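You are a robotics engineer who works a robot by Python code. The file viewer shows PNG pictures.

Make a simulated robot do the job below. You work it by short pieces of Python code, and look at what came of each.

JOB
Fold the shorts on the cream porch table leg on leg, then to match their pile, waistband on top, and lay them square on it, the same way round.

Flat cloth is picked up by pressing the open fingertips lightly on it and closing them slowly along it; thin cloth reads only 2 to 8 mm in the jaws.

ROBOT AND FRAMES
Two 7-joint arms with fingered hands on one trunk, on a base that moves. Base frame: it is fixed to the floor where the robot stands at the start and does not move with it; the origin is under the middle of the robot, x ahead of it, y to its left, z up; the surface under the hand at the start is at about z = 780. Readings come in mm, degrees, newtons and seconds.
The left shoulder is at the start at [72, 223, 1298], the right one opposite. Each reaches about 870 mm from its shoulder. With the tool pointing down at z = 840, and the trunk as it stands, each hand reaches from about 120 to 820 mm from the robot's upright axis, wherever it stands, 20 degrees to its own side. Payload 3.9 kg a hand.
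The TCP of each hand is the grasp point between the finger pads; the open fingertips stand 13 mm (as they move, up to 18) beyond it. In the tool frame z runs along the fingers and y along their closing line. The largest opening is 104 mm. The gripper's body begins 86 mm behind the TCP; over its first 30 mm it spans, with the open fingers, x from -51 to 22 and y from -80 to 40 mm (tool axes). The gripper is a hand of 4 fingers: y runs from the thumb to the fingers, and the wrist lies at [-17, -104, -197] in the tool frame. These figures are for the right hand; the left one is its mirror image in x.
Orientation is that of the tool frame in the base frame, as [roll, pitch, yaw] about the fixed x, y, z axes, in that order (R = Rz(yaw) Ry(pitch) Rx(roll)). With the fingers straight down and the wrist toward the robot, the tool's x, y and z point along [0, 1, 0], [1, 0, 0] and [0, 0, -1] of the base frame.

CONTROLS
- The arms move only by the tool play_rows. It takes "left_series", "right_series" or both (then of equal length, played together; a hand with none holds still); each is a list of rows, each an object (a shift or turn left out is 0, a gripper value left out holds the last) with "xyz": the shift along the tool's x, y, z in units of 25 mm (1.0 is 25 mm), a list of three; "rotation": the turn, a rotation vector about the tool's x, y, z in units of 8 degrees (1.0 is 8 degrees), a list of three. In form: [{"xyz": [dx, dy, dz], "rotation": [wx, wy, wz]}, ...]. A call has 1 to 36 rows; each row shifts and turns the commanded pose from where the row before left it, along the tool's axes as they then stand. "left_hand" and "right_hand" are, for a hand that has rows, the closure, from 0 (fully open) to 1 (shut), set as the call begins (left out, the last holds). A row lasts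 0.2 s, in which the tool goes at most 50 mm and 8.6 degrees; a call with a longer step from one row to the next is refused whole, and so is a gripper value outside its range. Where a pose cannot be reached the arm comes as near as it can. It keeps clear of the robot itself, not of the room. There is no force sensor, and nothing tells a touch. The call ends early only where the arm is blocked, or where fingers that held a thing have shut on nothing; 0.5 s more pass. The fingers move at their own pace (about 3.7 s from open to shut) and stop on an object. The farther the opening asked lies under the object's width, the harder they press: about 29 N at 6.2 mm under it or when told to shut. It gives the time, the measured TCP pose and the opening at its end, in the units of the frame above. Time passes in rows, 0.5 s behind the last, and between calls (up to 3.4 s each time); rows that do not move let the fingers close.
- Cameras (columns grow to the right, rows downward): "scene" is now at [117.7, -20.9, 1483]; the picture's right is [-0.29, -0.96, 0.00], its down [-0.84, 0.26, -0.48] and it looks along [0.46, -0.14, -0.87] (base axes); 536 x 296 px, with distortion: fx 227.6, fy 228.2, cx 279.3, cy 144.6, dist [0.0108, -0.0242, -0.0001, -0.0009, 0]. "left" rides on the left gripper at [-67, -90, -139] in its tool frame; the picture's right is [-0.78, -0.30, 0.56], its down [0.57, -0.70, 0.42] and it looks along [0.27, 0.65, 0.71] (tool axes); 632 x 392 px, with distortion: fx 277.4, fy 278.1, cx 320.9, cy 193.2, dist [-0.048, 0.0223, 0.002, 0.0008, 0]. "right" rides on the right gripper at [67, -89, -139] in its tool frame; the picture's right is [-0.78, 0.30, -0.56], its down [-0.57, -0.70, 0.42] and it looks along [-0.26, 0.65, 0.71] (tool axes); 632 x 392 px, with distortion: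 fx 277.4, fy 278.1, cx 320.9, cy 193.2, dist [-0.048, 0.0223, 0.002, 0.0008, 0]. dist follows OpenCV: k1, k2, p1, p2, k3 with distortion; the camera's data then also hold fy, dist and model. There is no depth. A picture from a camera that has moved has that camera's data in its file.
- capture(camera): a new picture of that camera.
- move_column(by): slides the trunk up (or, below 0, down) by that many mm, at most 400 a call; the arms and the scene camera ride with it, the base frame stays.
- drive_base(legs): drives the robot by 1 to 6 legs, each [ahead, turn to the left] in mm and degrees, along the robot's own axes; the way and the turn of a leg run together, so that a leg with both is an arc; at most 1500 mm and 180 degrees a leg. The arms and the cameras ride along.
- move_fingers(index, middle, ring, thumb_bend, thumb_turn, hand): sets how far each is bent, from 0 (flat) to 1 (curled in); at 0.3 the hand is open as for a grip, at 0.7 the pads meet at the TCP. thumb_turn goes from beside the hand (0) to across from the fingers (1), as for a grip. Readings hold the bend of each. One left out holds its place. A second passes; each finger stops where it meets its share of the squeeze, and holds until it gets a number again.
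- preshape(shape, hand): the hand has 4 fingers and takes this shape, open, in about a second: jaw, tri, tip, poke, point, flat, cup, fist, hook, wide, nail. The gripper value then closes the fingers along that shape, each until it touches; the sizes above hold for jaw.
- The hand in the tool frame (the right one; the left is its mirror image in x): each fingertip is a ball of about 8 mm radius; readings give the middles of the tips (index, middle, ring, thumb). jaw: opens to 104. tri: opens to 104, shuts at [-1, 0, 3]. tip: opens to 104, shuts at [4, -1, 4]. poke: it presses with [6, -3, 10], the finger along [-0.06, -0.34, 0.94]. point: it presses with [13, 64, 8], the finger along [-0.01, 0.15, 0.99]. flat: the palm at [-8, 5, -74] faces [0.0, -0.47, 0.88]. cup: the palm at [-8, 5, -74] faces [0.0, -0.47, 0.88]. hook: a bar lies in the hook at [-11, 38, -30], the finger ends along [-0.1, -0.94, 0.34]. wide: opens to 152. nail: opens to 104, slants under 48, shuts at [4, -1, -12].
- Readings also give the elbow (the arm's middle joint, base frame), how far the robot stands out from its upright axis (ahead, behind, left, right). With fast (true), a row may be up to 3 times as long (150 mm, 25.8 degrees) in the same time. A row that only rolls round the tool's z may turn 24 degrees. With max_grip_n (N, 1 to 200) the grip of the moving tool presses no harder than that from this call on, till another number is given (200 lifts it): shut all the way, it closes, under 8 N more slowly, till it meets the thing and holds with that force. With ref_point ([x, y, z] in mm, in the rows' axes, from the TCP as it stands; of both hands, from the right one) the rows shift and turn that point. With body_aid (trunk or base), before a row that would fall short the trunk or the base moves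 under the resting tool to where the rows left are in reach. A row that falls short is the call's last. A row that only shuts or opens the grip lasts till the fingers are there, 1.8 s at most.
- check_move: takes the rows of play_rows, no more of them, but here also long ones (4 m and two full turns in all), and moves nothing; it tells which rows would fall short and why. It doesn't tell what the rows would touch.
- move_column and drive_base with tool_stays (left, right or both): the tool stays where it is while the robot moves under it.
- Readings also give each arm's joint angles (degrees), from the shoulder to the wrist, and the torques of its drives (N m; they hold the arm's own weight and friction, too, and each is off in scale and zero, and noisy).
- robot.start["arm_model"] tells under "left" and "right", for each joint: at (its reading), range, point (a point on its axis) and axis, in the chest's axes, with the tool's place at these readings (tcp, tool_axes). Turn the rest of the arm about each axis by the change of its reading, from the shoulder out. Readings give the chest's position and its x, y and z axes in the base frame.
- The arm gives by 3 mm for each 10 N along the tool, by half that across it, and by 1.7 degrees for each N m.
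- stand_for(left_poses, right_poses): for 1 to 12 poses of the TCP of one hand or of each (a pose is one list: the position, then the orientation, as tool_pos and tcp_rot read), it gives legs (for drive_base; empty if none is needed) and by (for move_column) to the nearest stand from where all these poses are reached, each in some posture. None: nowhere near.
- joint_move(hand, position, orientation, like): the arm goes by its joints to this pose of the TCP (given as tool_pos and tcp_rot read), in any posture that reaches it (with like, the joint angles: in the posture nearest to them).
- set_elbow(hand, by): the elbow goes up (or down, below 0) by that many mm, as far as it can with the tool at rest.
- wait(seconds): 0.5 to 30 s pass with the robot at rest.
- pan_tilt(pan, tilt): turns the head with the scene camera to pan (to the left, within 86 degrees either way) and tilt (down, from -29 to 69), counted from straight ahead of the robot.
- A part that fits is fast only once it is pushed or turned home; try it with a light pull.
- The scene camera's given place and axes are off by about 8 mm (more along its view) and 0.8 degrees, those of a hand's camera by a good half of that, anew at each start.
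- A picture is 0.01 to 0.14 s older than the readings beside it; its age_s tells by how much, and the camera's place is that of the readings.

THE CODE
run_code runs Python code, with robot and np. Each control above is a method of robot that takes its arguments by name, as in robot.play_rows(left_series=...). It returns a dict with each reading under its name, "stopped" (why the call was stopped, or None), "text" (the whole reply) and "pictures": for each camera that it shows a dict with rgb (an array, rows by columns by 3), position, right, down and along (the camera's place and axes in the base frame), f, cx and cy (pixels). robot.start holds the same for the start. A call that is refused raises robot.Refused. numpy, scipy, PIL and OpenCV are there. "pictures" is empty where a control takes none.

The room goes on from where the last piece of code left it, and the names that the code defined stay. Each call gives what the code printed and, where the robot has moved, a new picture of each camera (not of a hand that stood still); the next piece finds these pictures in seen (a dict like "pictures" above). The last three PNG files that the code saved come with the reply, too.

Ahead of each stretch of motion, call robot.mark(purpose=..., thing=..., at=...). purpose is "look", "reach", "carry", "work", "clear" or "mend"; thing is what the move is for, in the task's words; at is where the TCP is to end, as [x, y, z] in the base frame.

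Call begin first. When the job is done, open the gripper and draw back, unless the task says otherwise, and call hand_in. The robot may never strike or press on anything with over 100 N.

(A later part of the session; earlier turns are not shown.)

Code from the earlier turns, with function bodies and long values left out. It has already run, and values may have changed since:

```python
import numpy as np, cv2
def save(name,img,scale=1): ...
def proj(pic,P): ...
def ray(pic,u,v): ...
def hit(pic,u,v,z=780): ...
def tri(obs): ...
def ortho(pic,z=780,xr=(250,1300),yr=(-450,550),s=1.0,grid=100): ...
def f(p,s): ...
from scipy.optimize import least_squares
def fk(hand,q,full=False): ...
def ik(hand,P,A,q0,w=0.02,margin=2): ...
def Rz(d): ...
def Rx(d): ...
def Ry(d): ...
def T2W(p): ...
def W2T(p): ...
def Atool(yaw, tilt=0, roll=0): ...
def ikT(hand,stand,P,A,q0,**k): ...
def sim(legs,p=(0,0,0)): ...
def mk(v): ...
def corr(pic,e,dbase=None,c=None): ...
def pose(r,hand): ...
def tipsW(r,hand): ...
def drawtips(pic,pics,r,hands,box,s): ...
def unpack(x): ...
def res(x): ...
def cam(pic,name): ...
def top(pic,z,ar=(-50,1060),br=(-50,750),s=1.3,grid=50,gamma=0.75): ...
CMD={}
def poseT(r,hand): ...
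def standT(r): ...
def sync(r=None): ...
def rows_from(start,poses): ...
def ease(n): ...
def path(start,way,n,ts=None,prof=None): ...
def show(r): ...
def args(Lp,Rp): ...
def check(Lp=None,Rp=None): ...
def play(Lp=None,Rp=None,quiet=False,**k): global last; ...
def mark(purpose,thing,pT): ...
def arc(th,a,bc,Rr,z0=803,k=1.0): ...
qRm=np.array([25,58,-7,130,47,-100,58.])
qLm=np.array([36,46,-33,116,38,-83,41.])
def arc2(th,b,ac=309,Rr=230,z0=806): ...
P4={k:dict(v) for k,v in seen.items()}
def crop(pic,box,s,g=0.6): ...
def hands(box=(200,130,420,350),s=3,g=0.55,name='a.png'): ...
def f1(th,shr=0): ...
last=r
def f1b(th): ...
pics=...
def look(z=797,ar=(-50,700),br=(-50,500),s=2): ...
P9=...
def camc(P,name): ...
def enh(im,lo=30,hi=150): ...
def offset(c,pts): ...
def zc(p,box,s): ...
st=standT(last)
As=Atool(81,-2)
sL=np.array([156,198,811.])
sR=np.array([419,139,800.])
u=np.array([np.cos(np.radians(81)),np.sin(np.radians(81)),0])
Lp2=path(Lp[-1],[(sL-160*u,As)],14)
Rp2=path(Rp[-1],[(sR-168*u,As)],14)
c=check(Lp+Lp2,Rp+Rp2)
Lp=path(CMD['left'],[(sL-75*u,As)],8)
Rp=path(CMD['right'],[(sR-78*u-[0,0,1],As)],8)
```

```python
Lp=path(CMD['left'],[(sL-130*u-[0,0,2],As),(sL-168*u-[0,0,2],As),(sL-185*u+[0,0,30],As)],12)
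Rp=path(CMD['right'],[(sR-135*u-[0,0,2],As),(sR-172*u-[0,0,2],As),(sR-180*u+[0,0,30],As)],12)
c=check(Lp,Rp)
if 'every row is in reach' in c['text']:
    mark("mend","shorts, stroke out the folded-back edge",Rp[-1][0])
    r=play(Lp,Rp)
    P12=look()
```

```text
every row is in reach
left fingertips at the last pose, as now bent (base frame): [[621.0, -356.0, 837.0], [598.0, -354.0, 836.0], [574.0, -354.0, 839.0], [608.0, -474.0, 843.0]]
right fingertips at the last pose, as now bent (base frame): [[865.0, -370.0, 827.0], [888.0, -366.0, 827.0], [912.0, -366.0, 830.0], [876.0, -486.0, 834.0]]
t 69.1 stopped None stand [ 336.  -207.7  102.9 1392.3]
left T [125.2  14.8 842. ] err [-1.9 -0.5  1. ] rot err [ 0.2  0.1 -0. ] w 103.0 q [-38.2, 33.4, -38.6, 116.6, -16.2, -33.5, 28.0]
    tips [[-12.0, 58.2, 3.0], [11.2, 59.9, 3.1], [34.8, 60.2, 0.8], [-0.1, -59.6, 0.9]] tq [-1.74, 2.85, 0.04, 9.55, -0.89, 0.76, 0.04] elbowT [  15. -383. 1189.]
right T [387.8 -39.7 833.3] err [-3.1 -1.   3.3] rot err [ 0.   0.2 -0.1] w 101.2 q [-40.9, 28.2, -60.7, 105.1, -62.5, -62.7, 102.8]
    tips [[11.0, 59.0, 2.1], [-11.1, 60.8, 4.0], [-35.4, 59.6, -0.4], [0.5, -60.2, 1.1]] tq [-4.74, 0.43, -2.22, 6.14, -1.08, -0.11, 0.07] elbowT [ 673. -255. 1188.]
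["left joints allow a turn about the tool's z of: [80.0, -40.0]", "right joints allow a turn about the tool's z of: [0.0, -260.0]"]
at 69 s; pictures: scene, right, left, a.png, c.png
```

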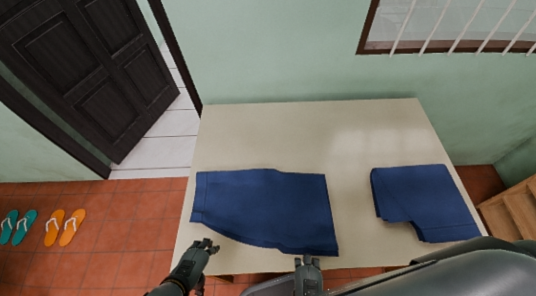

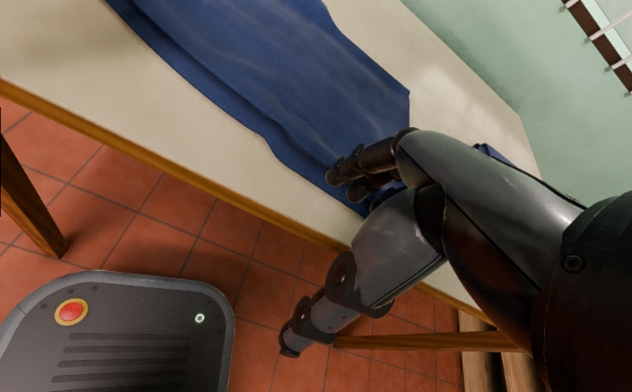

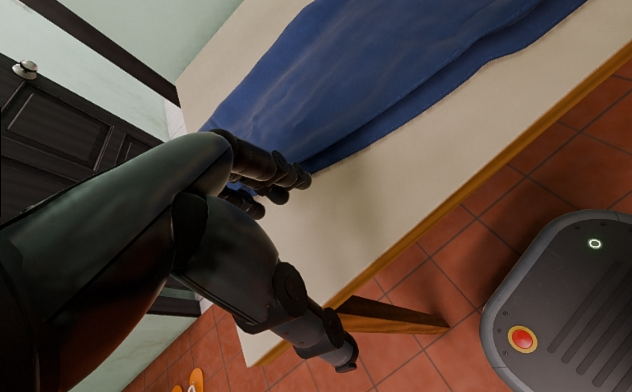

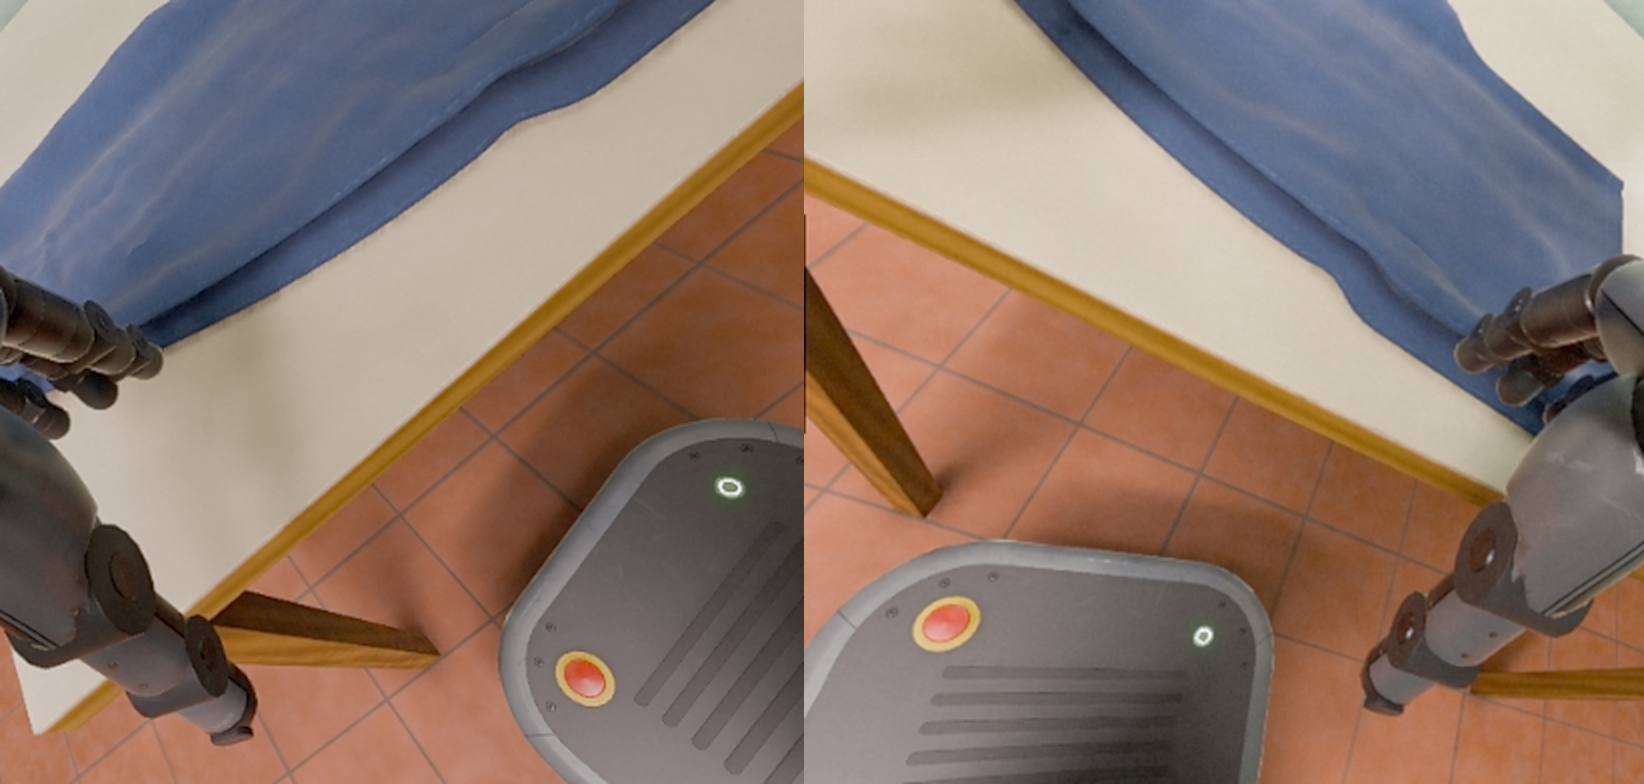

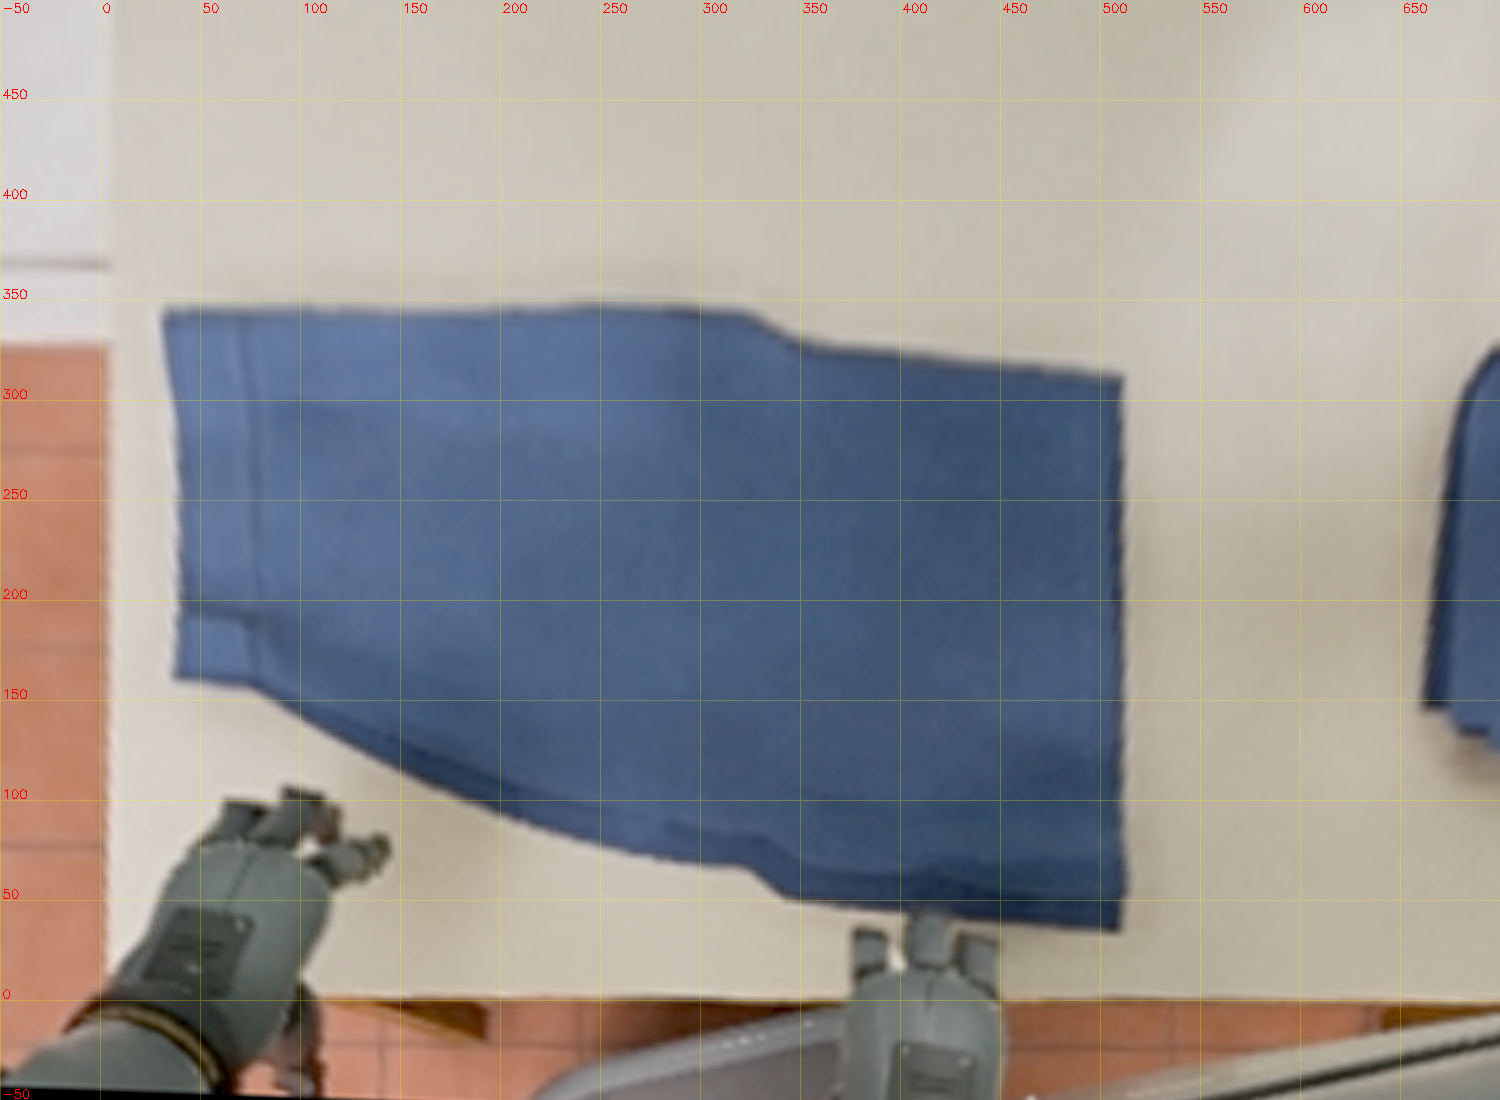

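```python
save('a.png',crop(P12['scene'],(180,160,260,250),12,0.55))
st0=standT(last)
qr=np.array([30,25,-45,100,45,-70,-10.])
for z in [1250,1300,1330]:
    st=(*st0[:3],z); q=qr; print(z)
    for P in [(85,260,800),(180,260,930),(320,260,1020),(420,260,930),(520,260,835),(560,260,805)]:
        a=ikT('right',st,P,Atool(180),q); q=a[0]; print('  ',P,a[0].round(),round(a[1]),round(a[2]))
def best(hand,st,P,A,seeds):
    o=[ikT(hand,st,P,A,s) for s in seeds]; o.sort(key=lambda a:round(a[1])); return o[0]
seedsL=[np.array([20,20,-35,100,10,-60,80.]),np.array([-10,25,-45,100,-30,-60,110.])]
print('carry')
for st in [(336,-208,103,1300),(336,-208,130,1300),(480,-300,125,1300),(560,-330,120,1250),(520,-260,135,1300)]:
    a=best('left',st,(325,110,805),Atool(180),seedsL); b=best('right',st,(325,305,797),Atool(180),[qr])
    print(st,a[0].round(),round(a[1]),round(a[2]),'|',b[0].round(),round(b[1]),round(b[2]))
for st in [(336,-208,60,1250),(520,-260,80,1300),(620,-220,80,1300),(700,-250,90,1300)]:
    a=best('left',st,(735,300,850),Atool(90),[qLm]); b=best('right',st,(930,300,850),Atool(90),[qRm])
    print(st,a[0].round(),round(a[1]),round(a[2]),'|',b[0].round(),round(b[1]),round(b[2]))
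```

```text
1250
   (85, 260, 800) [ 36.   8. -54.  78.  47. -56. -22.] 0 0
   (180, 260, 930) [ 32.  25. -43. 110.  53. -75. -16.] 0 0
   (320, 260, 1020) [ 23.  39. -20. 129.  70. -89. -19.] 0 0
   (420, 260, 930) [  3.  44. -10. 127.  72. -83. -39.] 0 0
   (520, 260, 835) [ -9.  45.  -4. 115.  76. -78. -61.] 0 0
   (560, 260, 805) [-10.  45.  -2. 109.  78. -77. -69.] 0 0
1300
   (85, 260, 800) [ 36.   5. -55.  68.  48. -50. -27.] 0 0
   (180, 260, 930) [ 29.  24. -46. 105.  51. -69. -19.] 0 0
   (320, 260, 1020) [ 19.  41. -24. 127.  67. -82. -23.] 0 0
   (420, 260, 930) [  2.  46. -16. 123.  71. -75. -42.] 0 0
   (520, 260, 835) [ -7.  47. -12. 109.  77. -70. -65.] 0 0
   (560, 260, 805) [ -8.  47. -10. 102.  80. -69. -73.] 0 0
1330
   (85, 260, 800) [ 36.   2. -56.  61.  50. -46. -31.] 0 0
   (180, 260, 930) [ 28.  23. -47. 102.  50. -66. -21.] 0 0
   (320, 260, 1020) [ 17.  41. -27. 125.  65. -78. -25.] 0 0
   (420, 260, 930) [  1.  47. -20. 120.  70. -70. -45.] 0 0
   (520, 260, 835) [ -6.  48. -16. 104.  78. -65. -67.] 0 0
   (560, 260, 805) [ -6.  48. -14.  96.  81. -65. -76.] 0 0
carry
(336, -208, 103, 1300) [  -4.  -16.  -61.   73.  -37. -113.  134.] 0 0 | [ 18.  34. -39.  92.  64. -58. -47.] 0 0
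(336, -208, 130, 1300) [  35.  -21. -102.   67.   23. -112.  156.] 4 1 | [-19.  44.  -8. 110.  65. -53. -47.] 0 0
(480, -300, 125, 1300) [  23.  -16.  -65.   59.  -16. -102.  124.] 0 0 | [ 21.  35. -29.  78.  65. -53. -43.] 0 0
(560, -330, 120, 1250) [  26.   -5.  -54.   72.  -15. -107.  115.] 0 0 | [ 41.  22. -34.  59.  65. -56. -43.] 0 0
(520, -260, 135, 1300) [  19.  -14.  -70.   64.  -19. -101.  118.] 0 0 | [  8.  41. -26.  91.  59. -49. -30.] 0 0
(336, -208, 60, 1250) [ 57.  -6. -64.  47.  13. -81.  97.] 0 0 | [ 46.  30. -28.  52.  58. -52. -22.] 0 0
(520, -260, 80, 1300) [ 45.  -1. -67.  59.   4. -72.  86.] 0 0 | [ 18.  44. -32.  86.  35. -46.  20.] 0 0
(620, -220, 80, 1300) [ 29.  16. -64.  88.  -4. -79.  82.] 0 0 | [ 12.  43. -38. 101.  19. -52.  37.] 0 0
(700, -250, 90, 1300) [ 31.  16. -63.  86.  -1. -71.  73.] 0 0 | [  9.  43. -38. 104.  12. -56.  49.] 0 0
at 69 s; pictures: a.png
```

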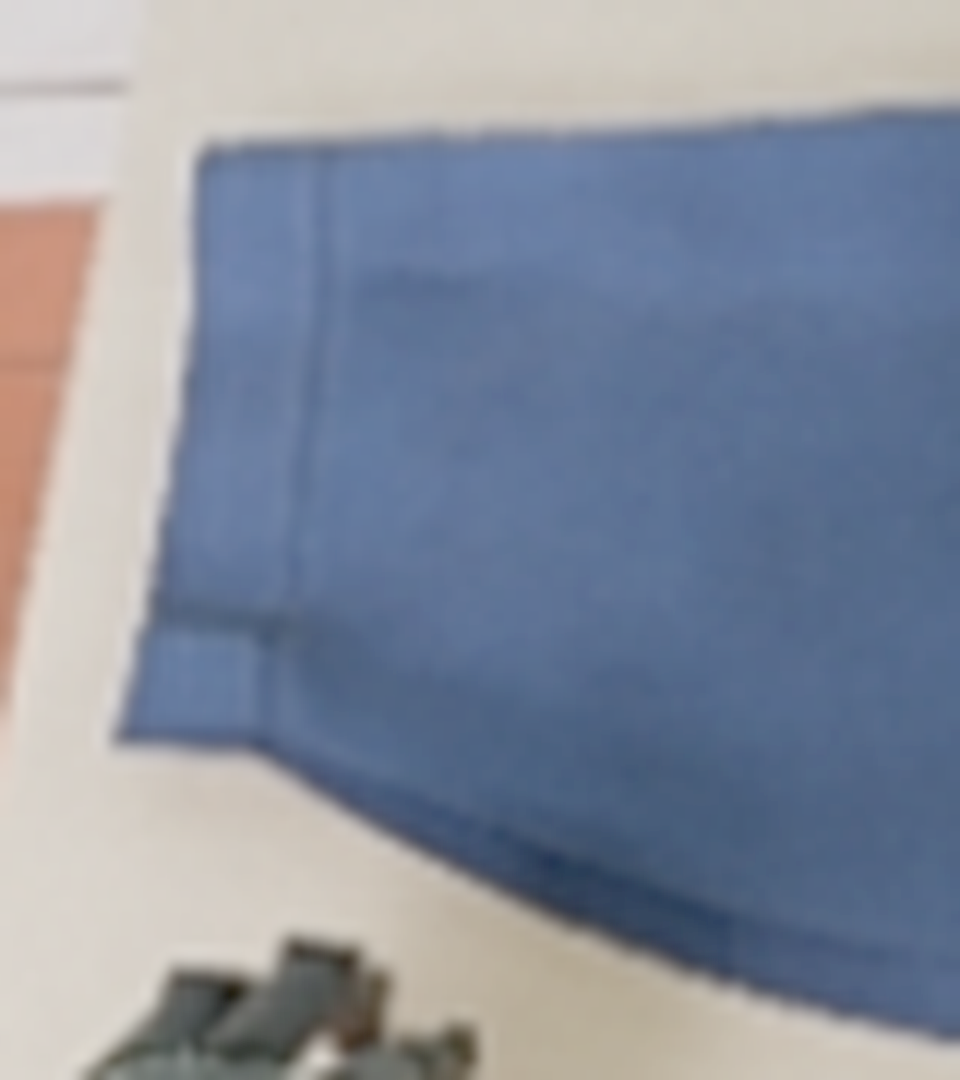

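```python
hR=np.array([85,250,935.])
Rp=path(CMD['right'],[([350,70,905],Atool(105)),([220,190,940],Atool(145)),(hR,Atool(180))],22,ts=[0,.26,.64,1])
Lp=path(CMD['left'],[([60,45,910],Atool(83,8)),([0,80,965],Atool(85,20))],22)
c=check(Lp,Rp)
if 'every row is in reach' in c['text']:
    mark("reach","shorts, waistband",hR-[0,0,80])
    r=play(Lp,Rp,right_hand=0.42,quiet=True)
    r=robot.move_column(by=-80); last=r
    for hd in CMD: CMD[hd]=(CMD[hd][0]-[0,0,80],CMD[hd][1])
    show(r)
    P13=look()
```

```text
every row is in reach
left fingertips at the last pose, as now bent (base frame): [[481.0, -314.0, 983.0], [458.0, -313.0, 982.0], [434.0, -315.0, 985.0], [476.0, -426.0, 944.0]]
right fingertips at the last pose, as now bent (base frame): [[474.0, -207.0, 937.0], [470.0, -185.0, 935.0], [466.0, -161.0, 939.0], [590.0, -177.0, 937.0]]
t 75.4 stopped None stand [ 336.1 -208.   102.9 1312.1]
left T [ -2.3  79.1 885.6] err [-2.3 -0.9  0.6] rot err [-0.2  0.2 -0.4] w 103.0 q [-45.8, 45.9, -16.3, 127.0, -5.3, -11.9, 31.5]
    tips [[-12.0, 58.2, 3.0], [11.2, 59.9, 3.1], [34.8, 60.2, 0.8], [-0.1, -59.6, 0.9]] tq [-0.59, 5.24, 2.07, 8.78, -0.82, 1.11, 0.01] elbowT [ -35. -406. 1166.]
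right T [ 83.8 251.  859.8] err [-1.2  1.   4.8] rot err [-0.2  0.1 -0.1] w 61.9 q [44.9, 15.4, -67.2, 80.5, 54.4, -47.4, -11.8]
    tips [[10.4, 36.4, 4.6], [-10.8, 37.7, 4.2], [-32.6, 38.4, 1.1], [-0.4, -38.4, 3.4]] tq [13.52, -1.35, 6.64, 5.21, -0.5, 0.81, 0.0] elbowT [ 508.  135. 1120.]
at 75 s; pictures: scene, right, left, a.png, c.png
```

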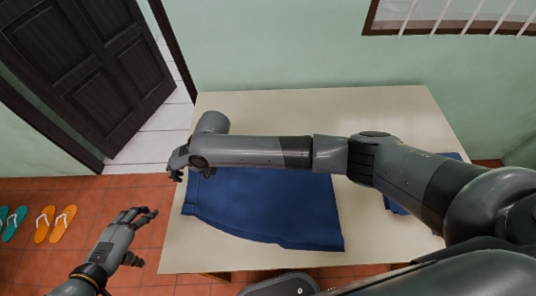

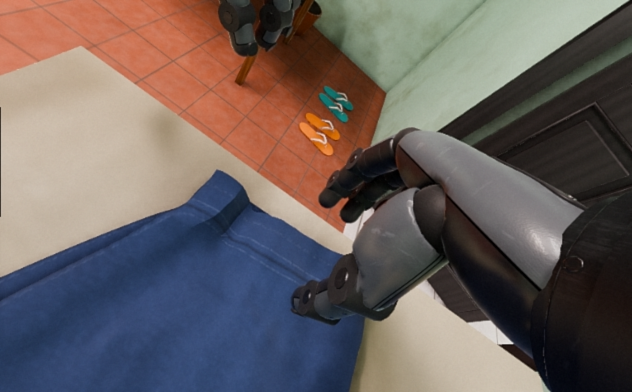

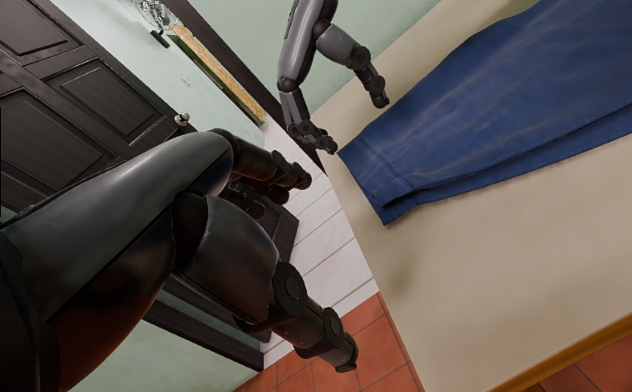

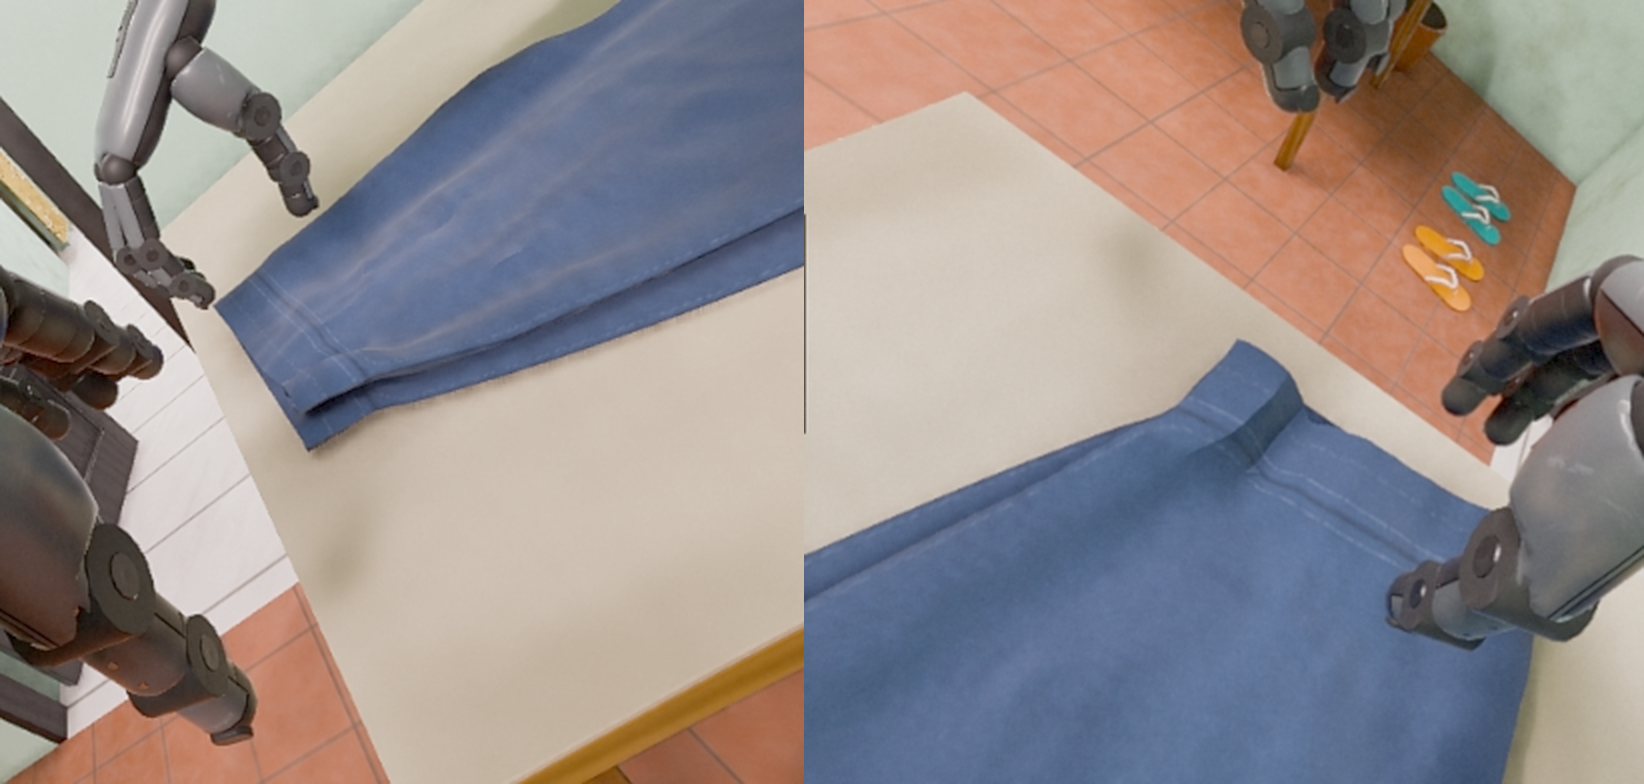

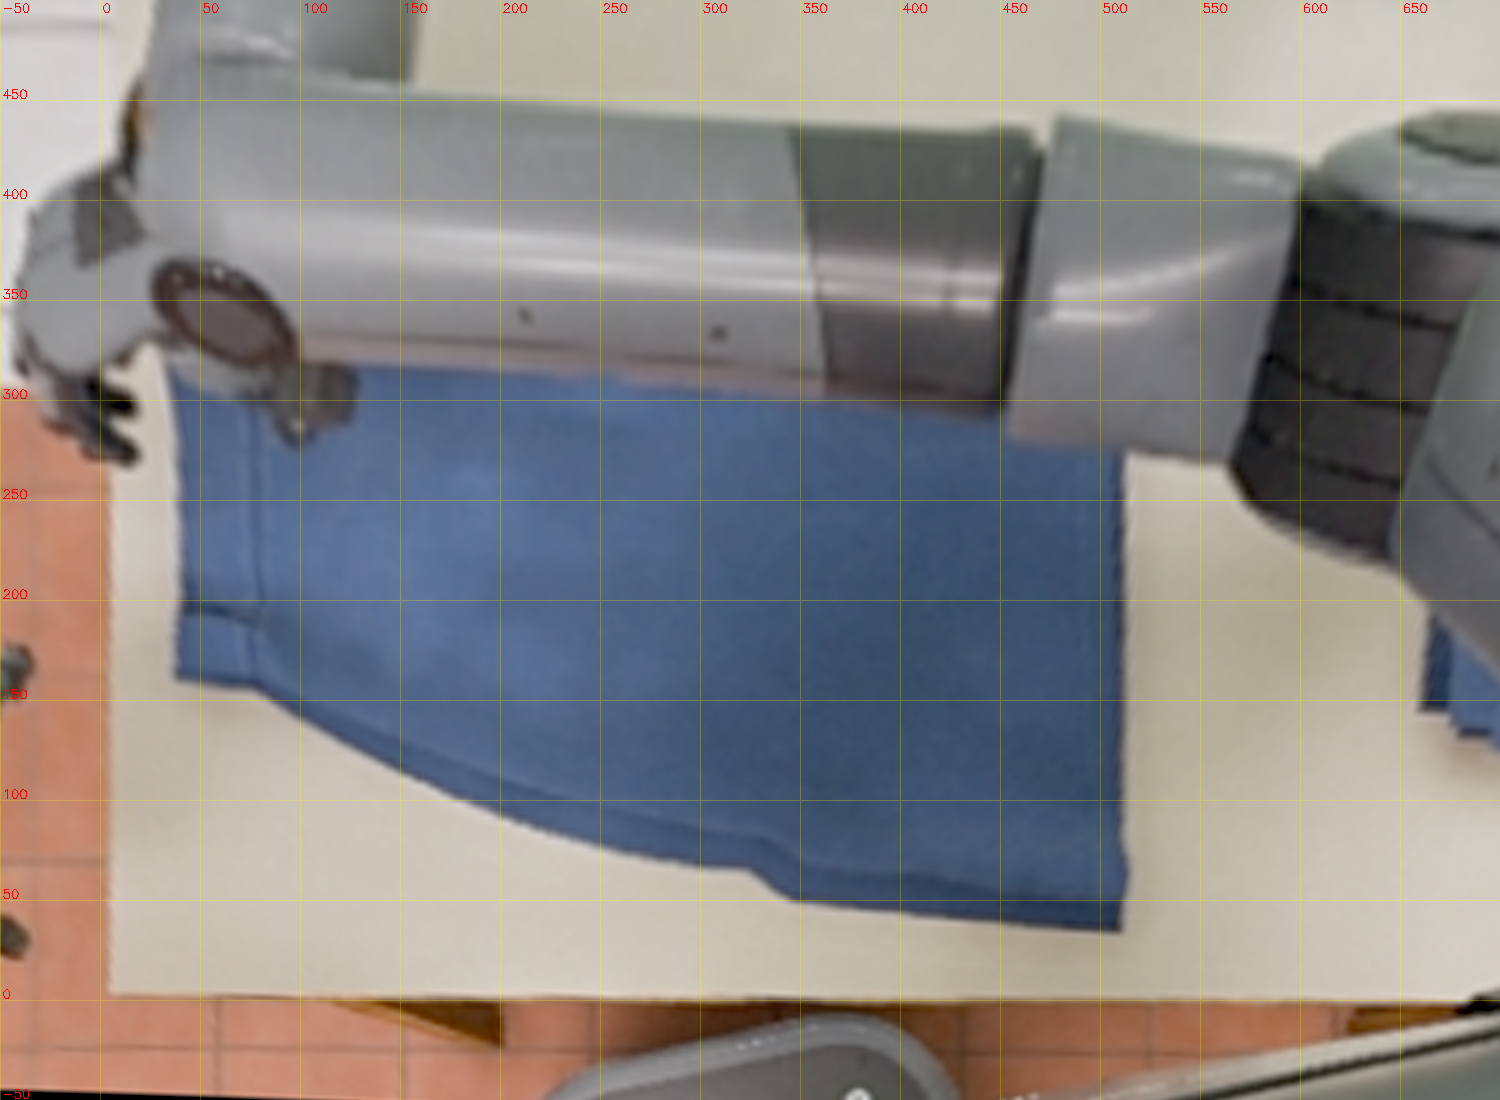

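```python
c_=cam(P13['right'],'right')
save('b.png',top(c_,792,(-20,250),(100,400),4,grid=25,gamma=0.6))
print(offset(c_,[((-3.1,5.1,788.7),zc((966-804,92),(0,0),2))]))
print([hit(c_,*zc((x-804,y),(0,0),2),793).round() for x,y in [(1400,460),(1490,512)]])
sync()
g=np.array([84,235,803.])
mark("reach","shorts, waistband",g)
r=play(None,path(CMD['right'],[(g+[0,3,25],Atool(180)),(g,Atool(180))],6))
```

```text
(array([-1.8,  0.2, 14. ]), array([ 0.1, -0.2, -0.6,  0.1,  1.4]))
[array([ 42., 251., 793.]), array([ 38., 305., 793.])]
t 77.0 stopped None stand [ 335.8 -207.8  102.9 1312.1]
left T [ -2.4  79.5 885.1] err [-0.1  0.3 -0.5] rot err [0. 0. 0.] w 103.0 q [-45.8, 45.8, -16.4, 126.9, -5.3, -11.9, 31.5]
    tips [[-12.0, 58.2, 3.0], [11.2, 59.9, 3.1], [34.8, 60.2, 0.8], [-0.1, -59.6, 0.9]] tq [-0.88, 5.71, 2.2, 8.9, -0.78, 1.01, 0.06] elbowT [ -35. -406. 1166.]
right T [ 84.  235.4 801.7] err [-0.   0.4 -1.3] rot err [ 0.2 -0.  -0.1] w 61.9 q [41.5, 11.4, -70.4, 72.6, 52.1, -41.0, -14.4]
    tips [[10.4, 36.4, 4.6], [-10.8, 37.7, 4.2], [-32.6, 38.4, 1.1], [-0.4, -38.4, 3.4]] tq [12.8, -2.2, 5.97, 5.56, -0.56, 0.79, 0.03] elbowT [ 496.  116. 1103.]
["right joints allow a turn about the tool's z of: [60.0, -40.0]"]
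at 77 s; pictures: scene, right, b.png
```

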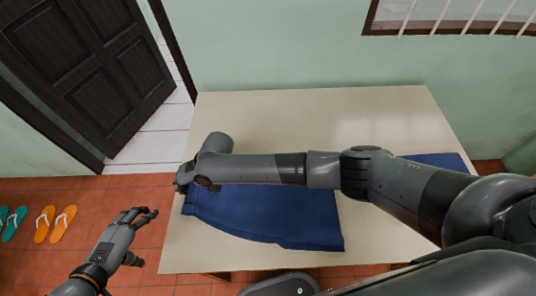

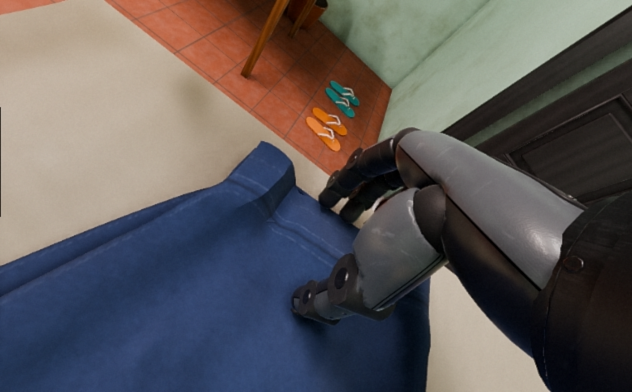

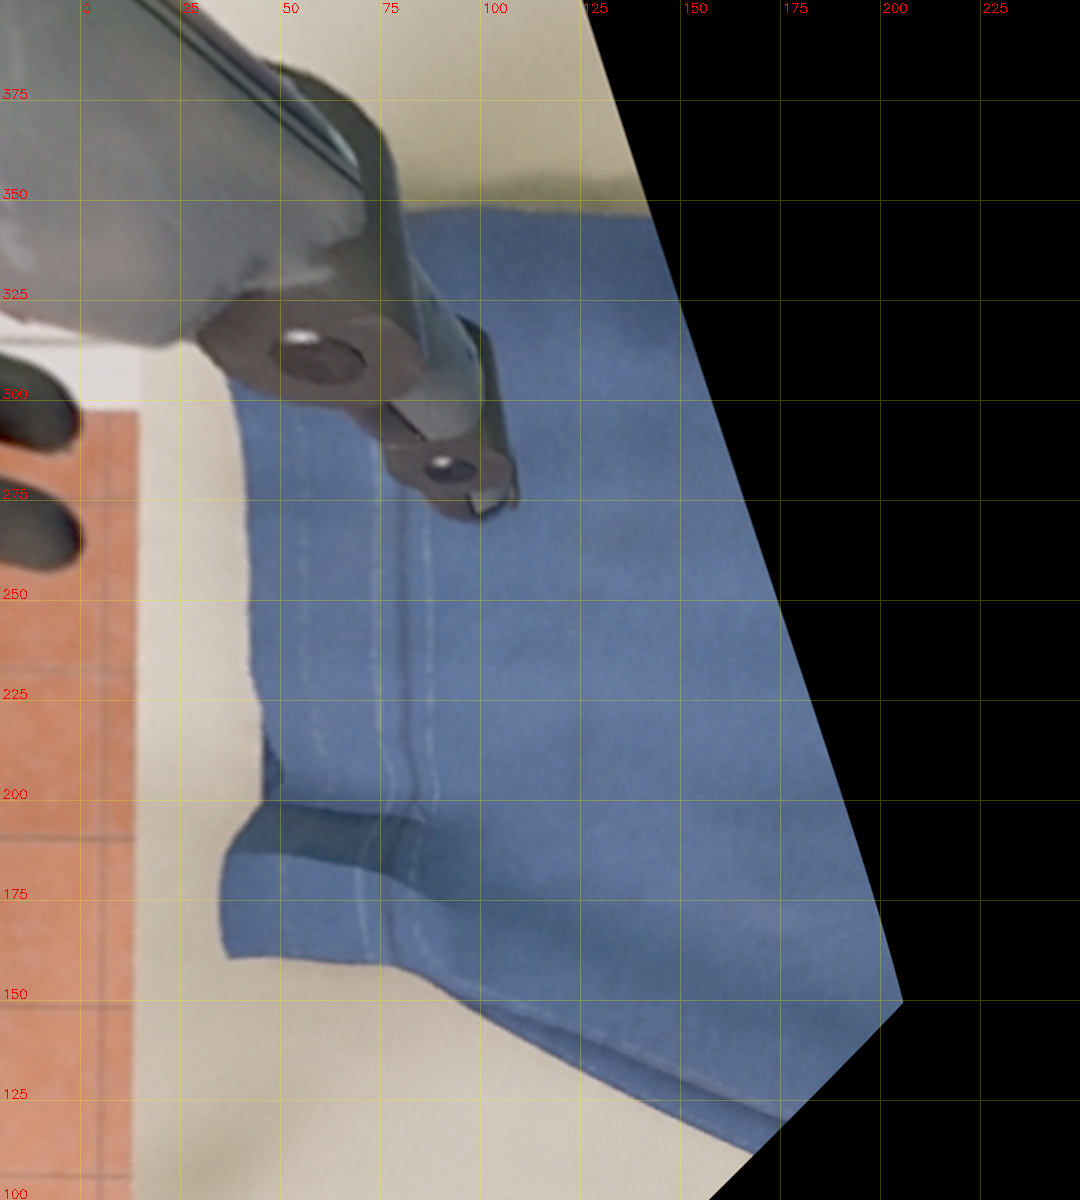

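```python
g=np.array([88,235,790.])
mark("reach","shorts, waistband",g)
r=play(None,path(CMD['right'],[(g,Atool(180))],4))
P=pics(); save('a.png',np.hstack([crop(P['left'],(270,60,470,260),4,0.55),crop(P['right'],(220,130,420,330),4,0.55)]))
```

```text
t 78.2 stopped None stand [ 336.3 -208.5  102.9 1312.2]
left T [ -1.9  79.1 885.4] err [ 0.5 -0.1 -0.2] rot err [-0.   0.  -0.1] w 103.0 q [-45.7, 45.8, -16.4, 126.9, -5.3, -11.9, 31.4]
    tips [[-12.0, 58.2, 3.0], [11.2, 59.9, 3.1], [34.8, 60.2, 0.8], [-0.1, -59.6, 0.9]] tq [-0.69, 5.27, 2.08, 9.38, -0.8, 0.9, 0.09] elbowT [ -35. -405. 1165.]
right T [ 86.  235.  793.3] err [-2.   0.   3.3] rot err [ 0.3  0.2 -0.1] w 59.4 q [41.1, 11.0, -70.7, 71.3, 52.4, -39.8, -15.5]
    tips [[9.5, 37.7, 4.0], [-10.8, 37.7, 4.2], [-32.6, 38.4, 1.1], [-0.1, -39.1, 2.1]] tq [9.11, 0.28, 3.38, 3.3, -0.31, -0.22, -0.09] elbowT [ 495.  114. 1101.]
["right joints allow a turn about the tool's z of: [50.0, -40.0]"]
at 78 s; pictures: scene, right, a.png
```

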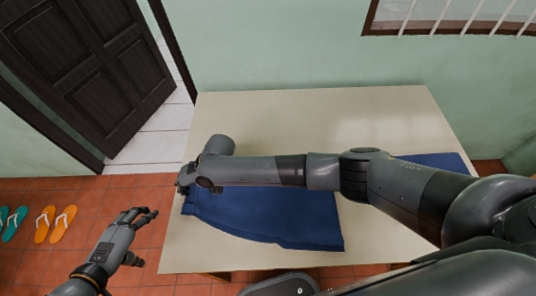

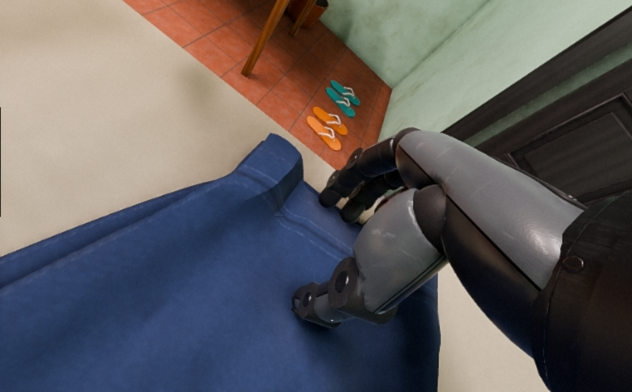

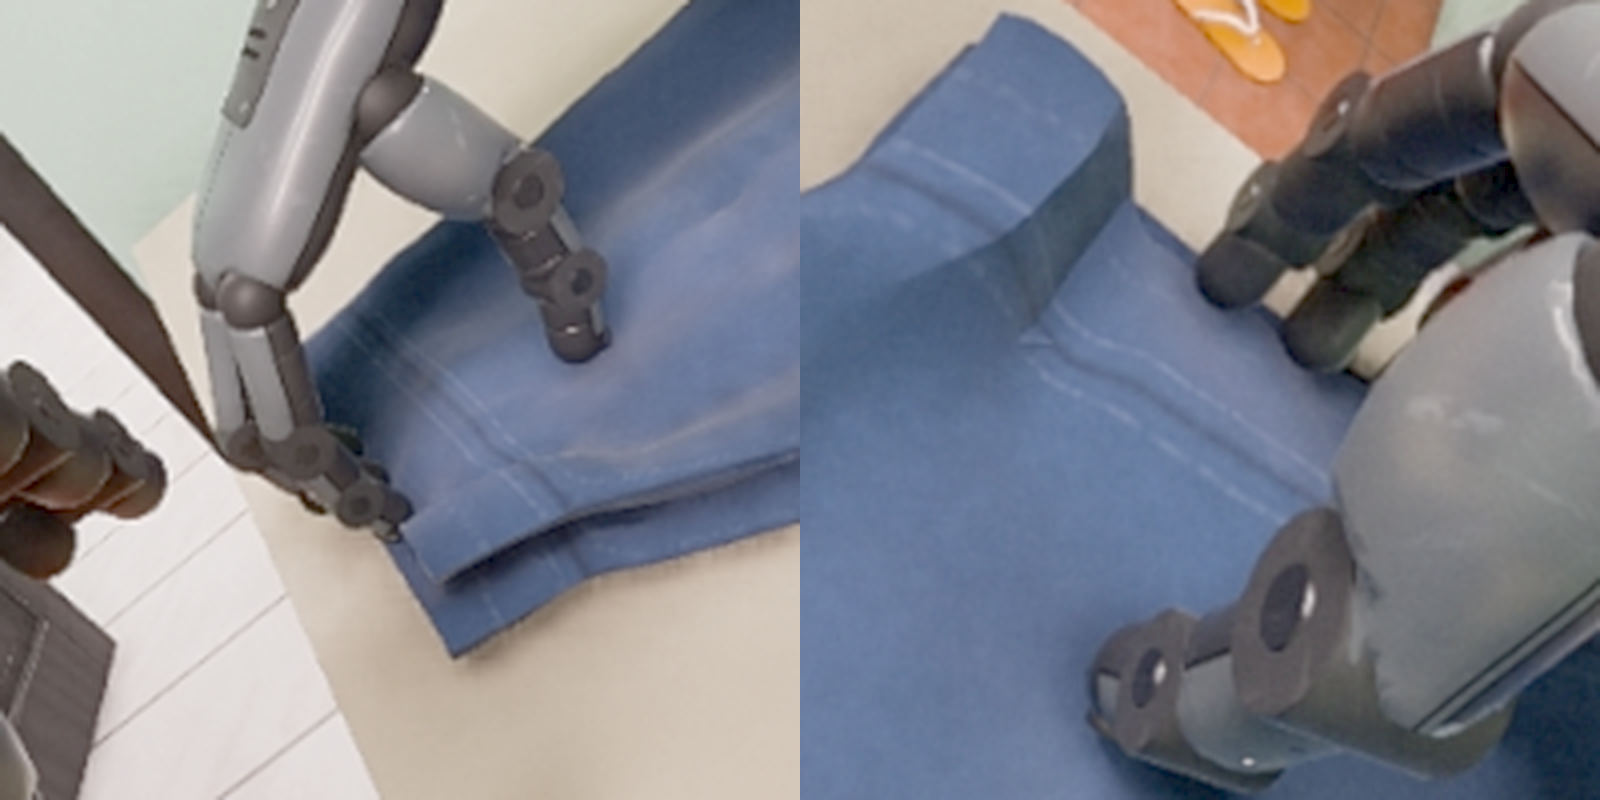

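```python
n=13; prof=np.clip(np.arange(1,n+1)/10.5,0,1)
g=np.array([114,235,788.5])
mark("reach","shorts, pinch the waistband",g)
r=play(None,path(CMD['right'],[(g,Atool(180))],n,prof=prof),right_hand=1.0)
P=pics(); save('a.png',np.hstack([crop(P['left'],(290,60,490,260),4,0.55),crop(P['right'],(200,130,400,330),4,0.55)]))
```

```text
t 80.9 stopped None stand [ 336.3 -209.3  102.9 1312.1]
left T [ -1.8  78.4 885.7] err [ 0.6 -0.7  0.1] rot err [ 0.1 -0.  -0. ] w 103.0 q [-45.7, 45.8, -16.4, 127.0, -5.3, -12.0, 31.5]
    tips [[-12.0, 58.2, 3.0], [11.2, 59.9, 3.1], [34.8, 60.2, 0.8], [-0.1, -59.6, 0.9]] tq [-1.07, 5.74, 2.23, 9.24, -0.78, 0.98, 0.07] elbowT [ -35. -405. 1165.]
right T [110.  234.4 794.2] err [-4.  -0.6  5.7] rot err [0.4 0.5 0. ] w 8.6 q [38.9, 15.7, -70.3, 76.8, 51.8, -40.1, -15.6]
    tips [[9.1, 10.0, 4.0], [-10.7, 10.9, 3.7], [-30.0, 4.7, 1.6], [-1.4, -12.8, 1.2]] tq [7.5, 2.52, 2.47, 1.63, -0.41, -0.94, -0.07] elbowT [ 521.  113. 1098.]
["right joints allow a turn about the tool's z of: [60.0, -50.0]"]
at 81 s; pictures: scene, right, a.png
```

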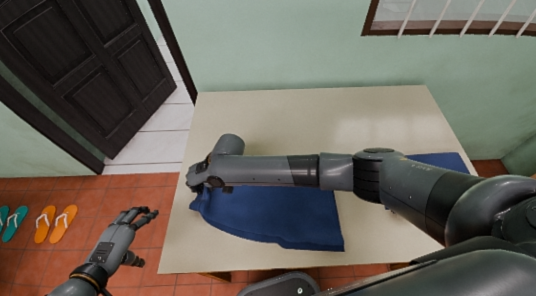

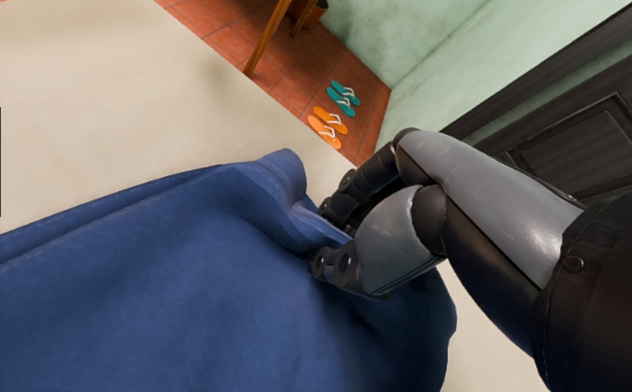

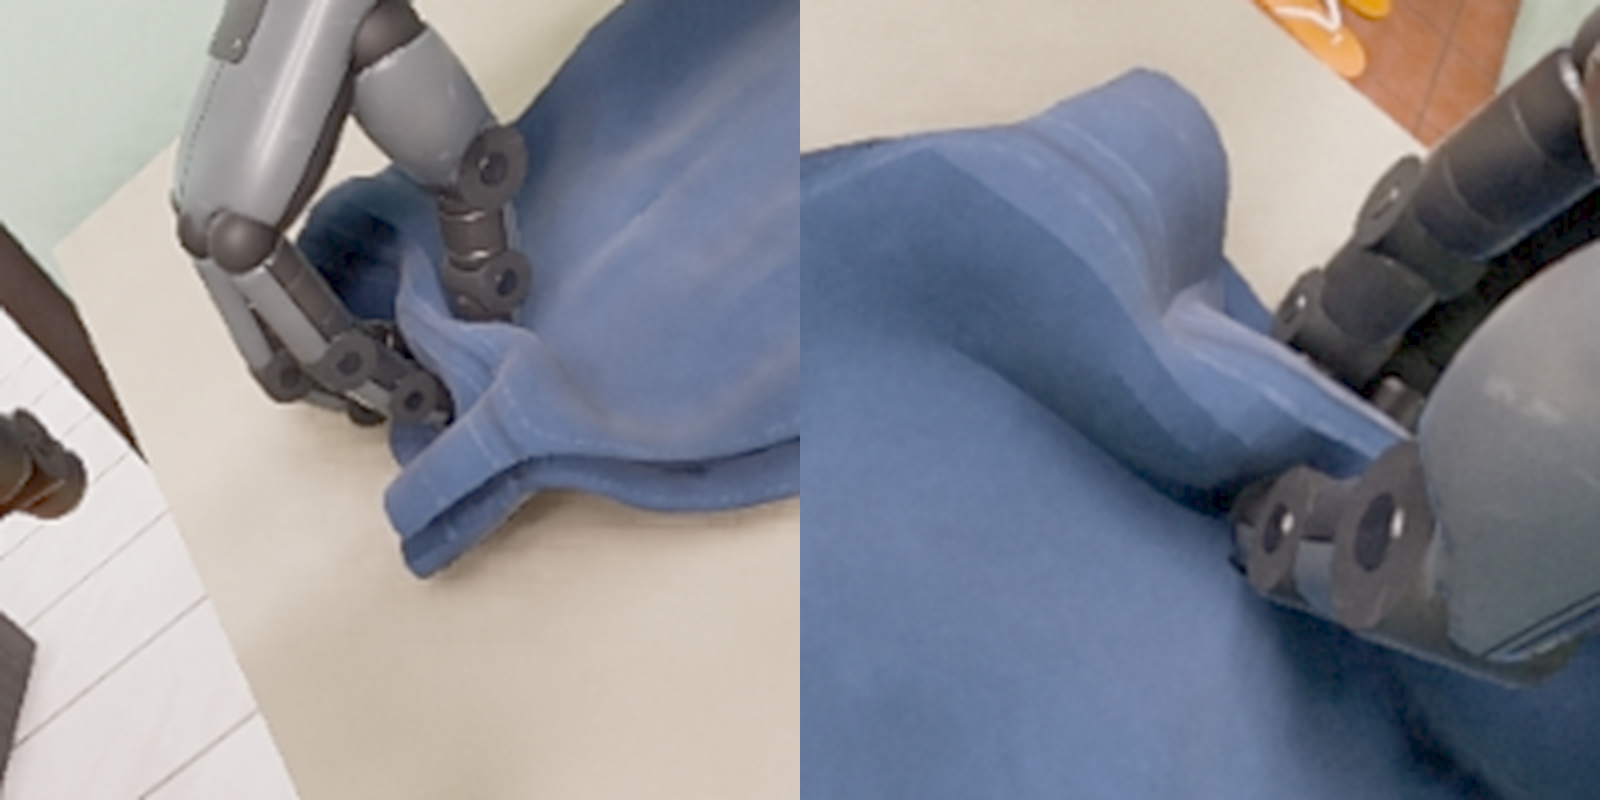

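```python
Rp=path(CMD['right'],[([128,235,822],Atool(180)),([215,235,908],Atool(180))],10)
mark("work","shorts, fold the waistband over",[480,235,835])
r=play(None,Rp)
P14=look()
```

```text
t 83.2 stopped None stand [ 336.1 -207.7  102.9 1312.3]
left T [ -1.9  79.6 885.5] err [ 0.5  0.4 -0.1] rot err [0. 0. 0.] w 103.0 q [-45.7, 45.8, -16.4, 127.0, -5.3, -12.0, 31.5]
    tips [[-12.0, 58.2, 3.0], [11.2, 59.9, 3.1], [34.8, 60.2, 0.8], [-0.1, -59.6, 0.9]] tq [-1.1, 5.19, 2.17, 9.13, -0.82, 0.98, 0.05] elbowT [ -35. -405. 1166.]
right T [215.3 235.1 906.8] err [ 0.3  0.1 -1.2] rot err [ 0.2  0.1 -0.1] w 2.2 q [34.7, 40.9, -61.5, 111.7, 55.1, -52.4, -10.2]
    tips [[6.9, 8.7, 5.4], [-11.1, 11.3, 5.4], [-30.3, 4.2, 0.7], [-1.4, -10.8, 1.3]] tq [12.76, 1.84, 7.7, 5.34, -0.58, 0.68, -0.02] elbowT [ 646.  119. 1134.]
["right joints allow a turn about the tool's z of: [120.0, -180.0]"]
at 83 s; pictures: scene, right, a.png, c.png
```

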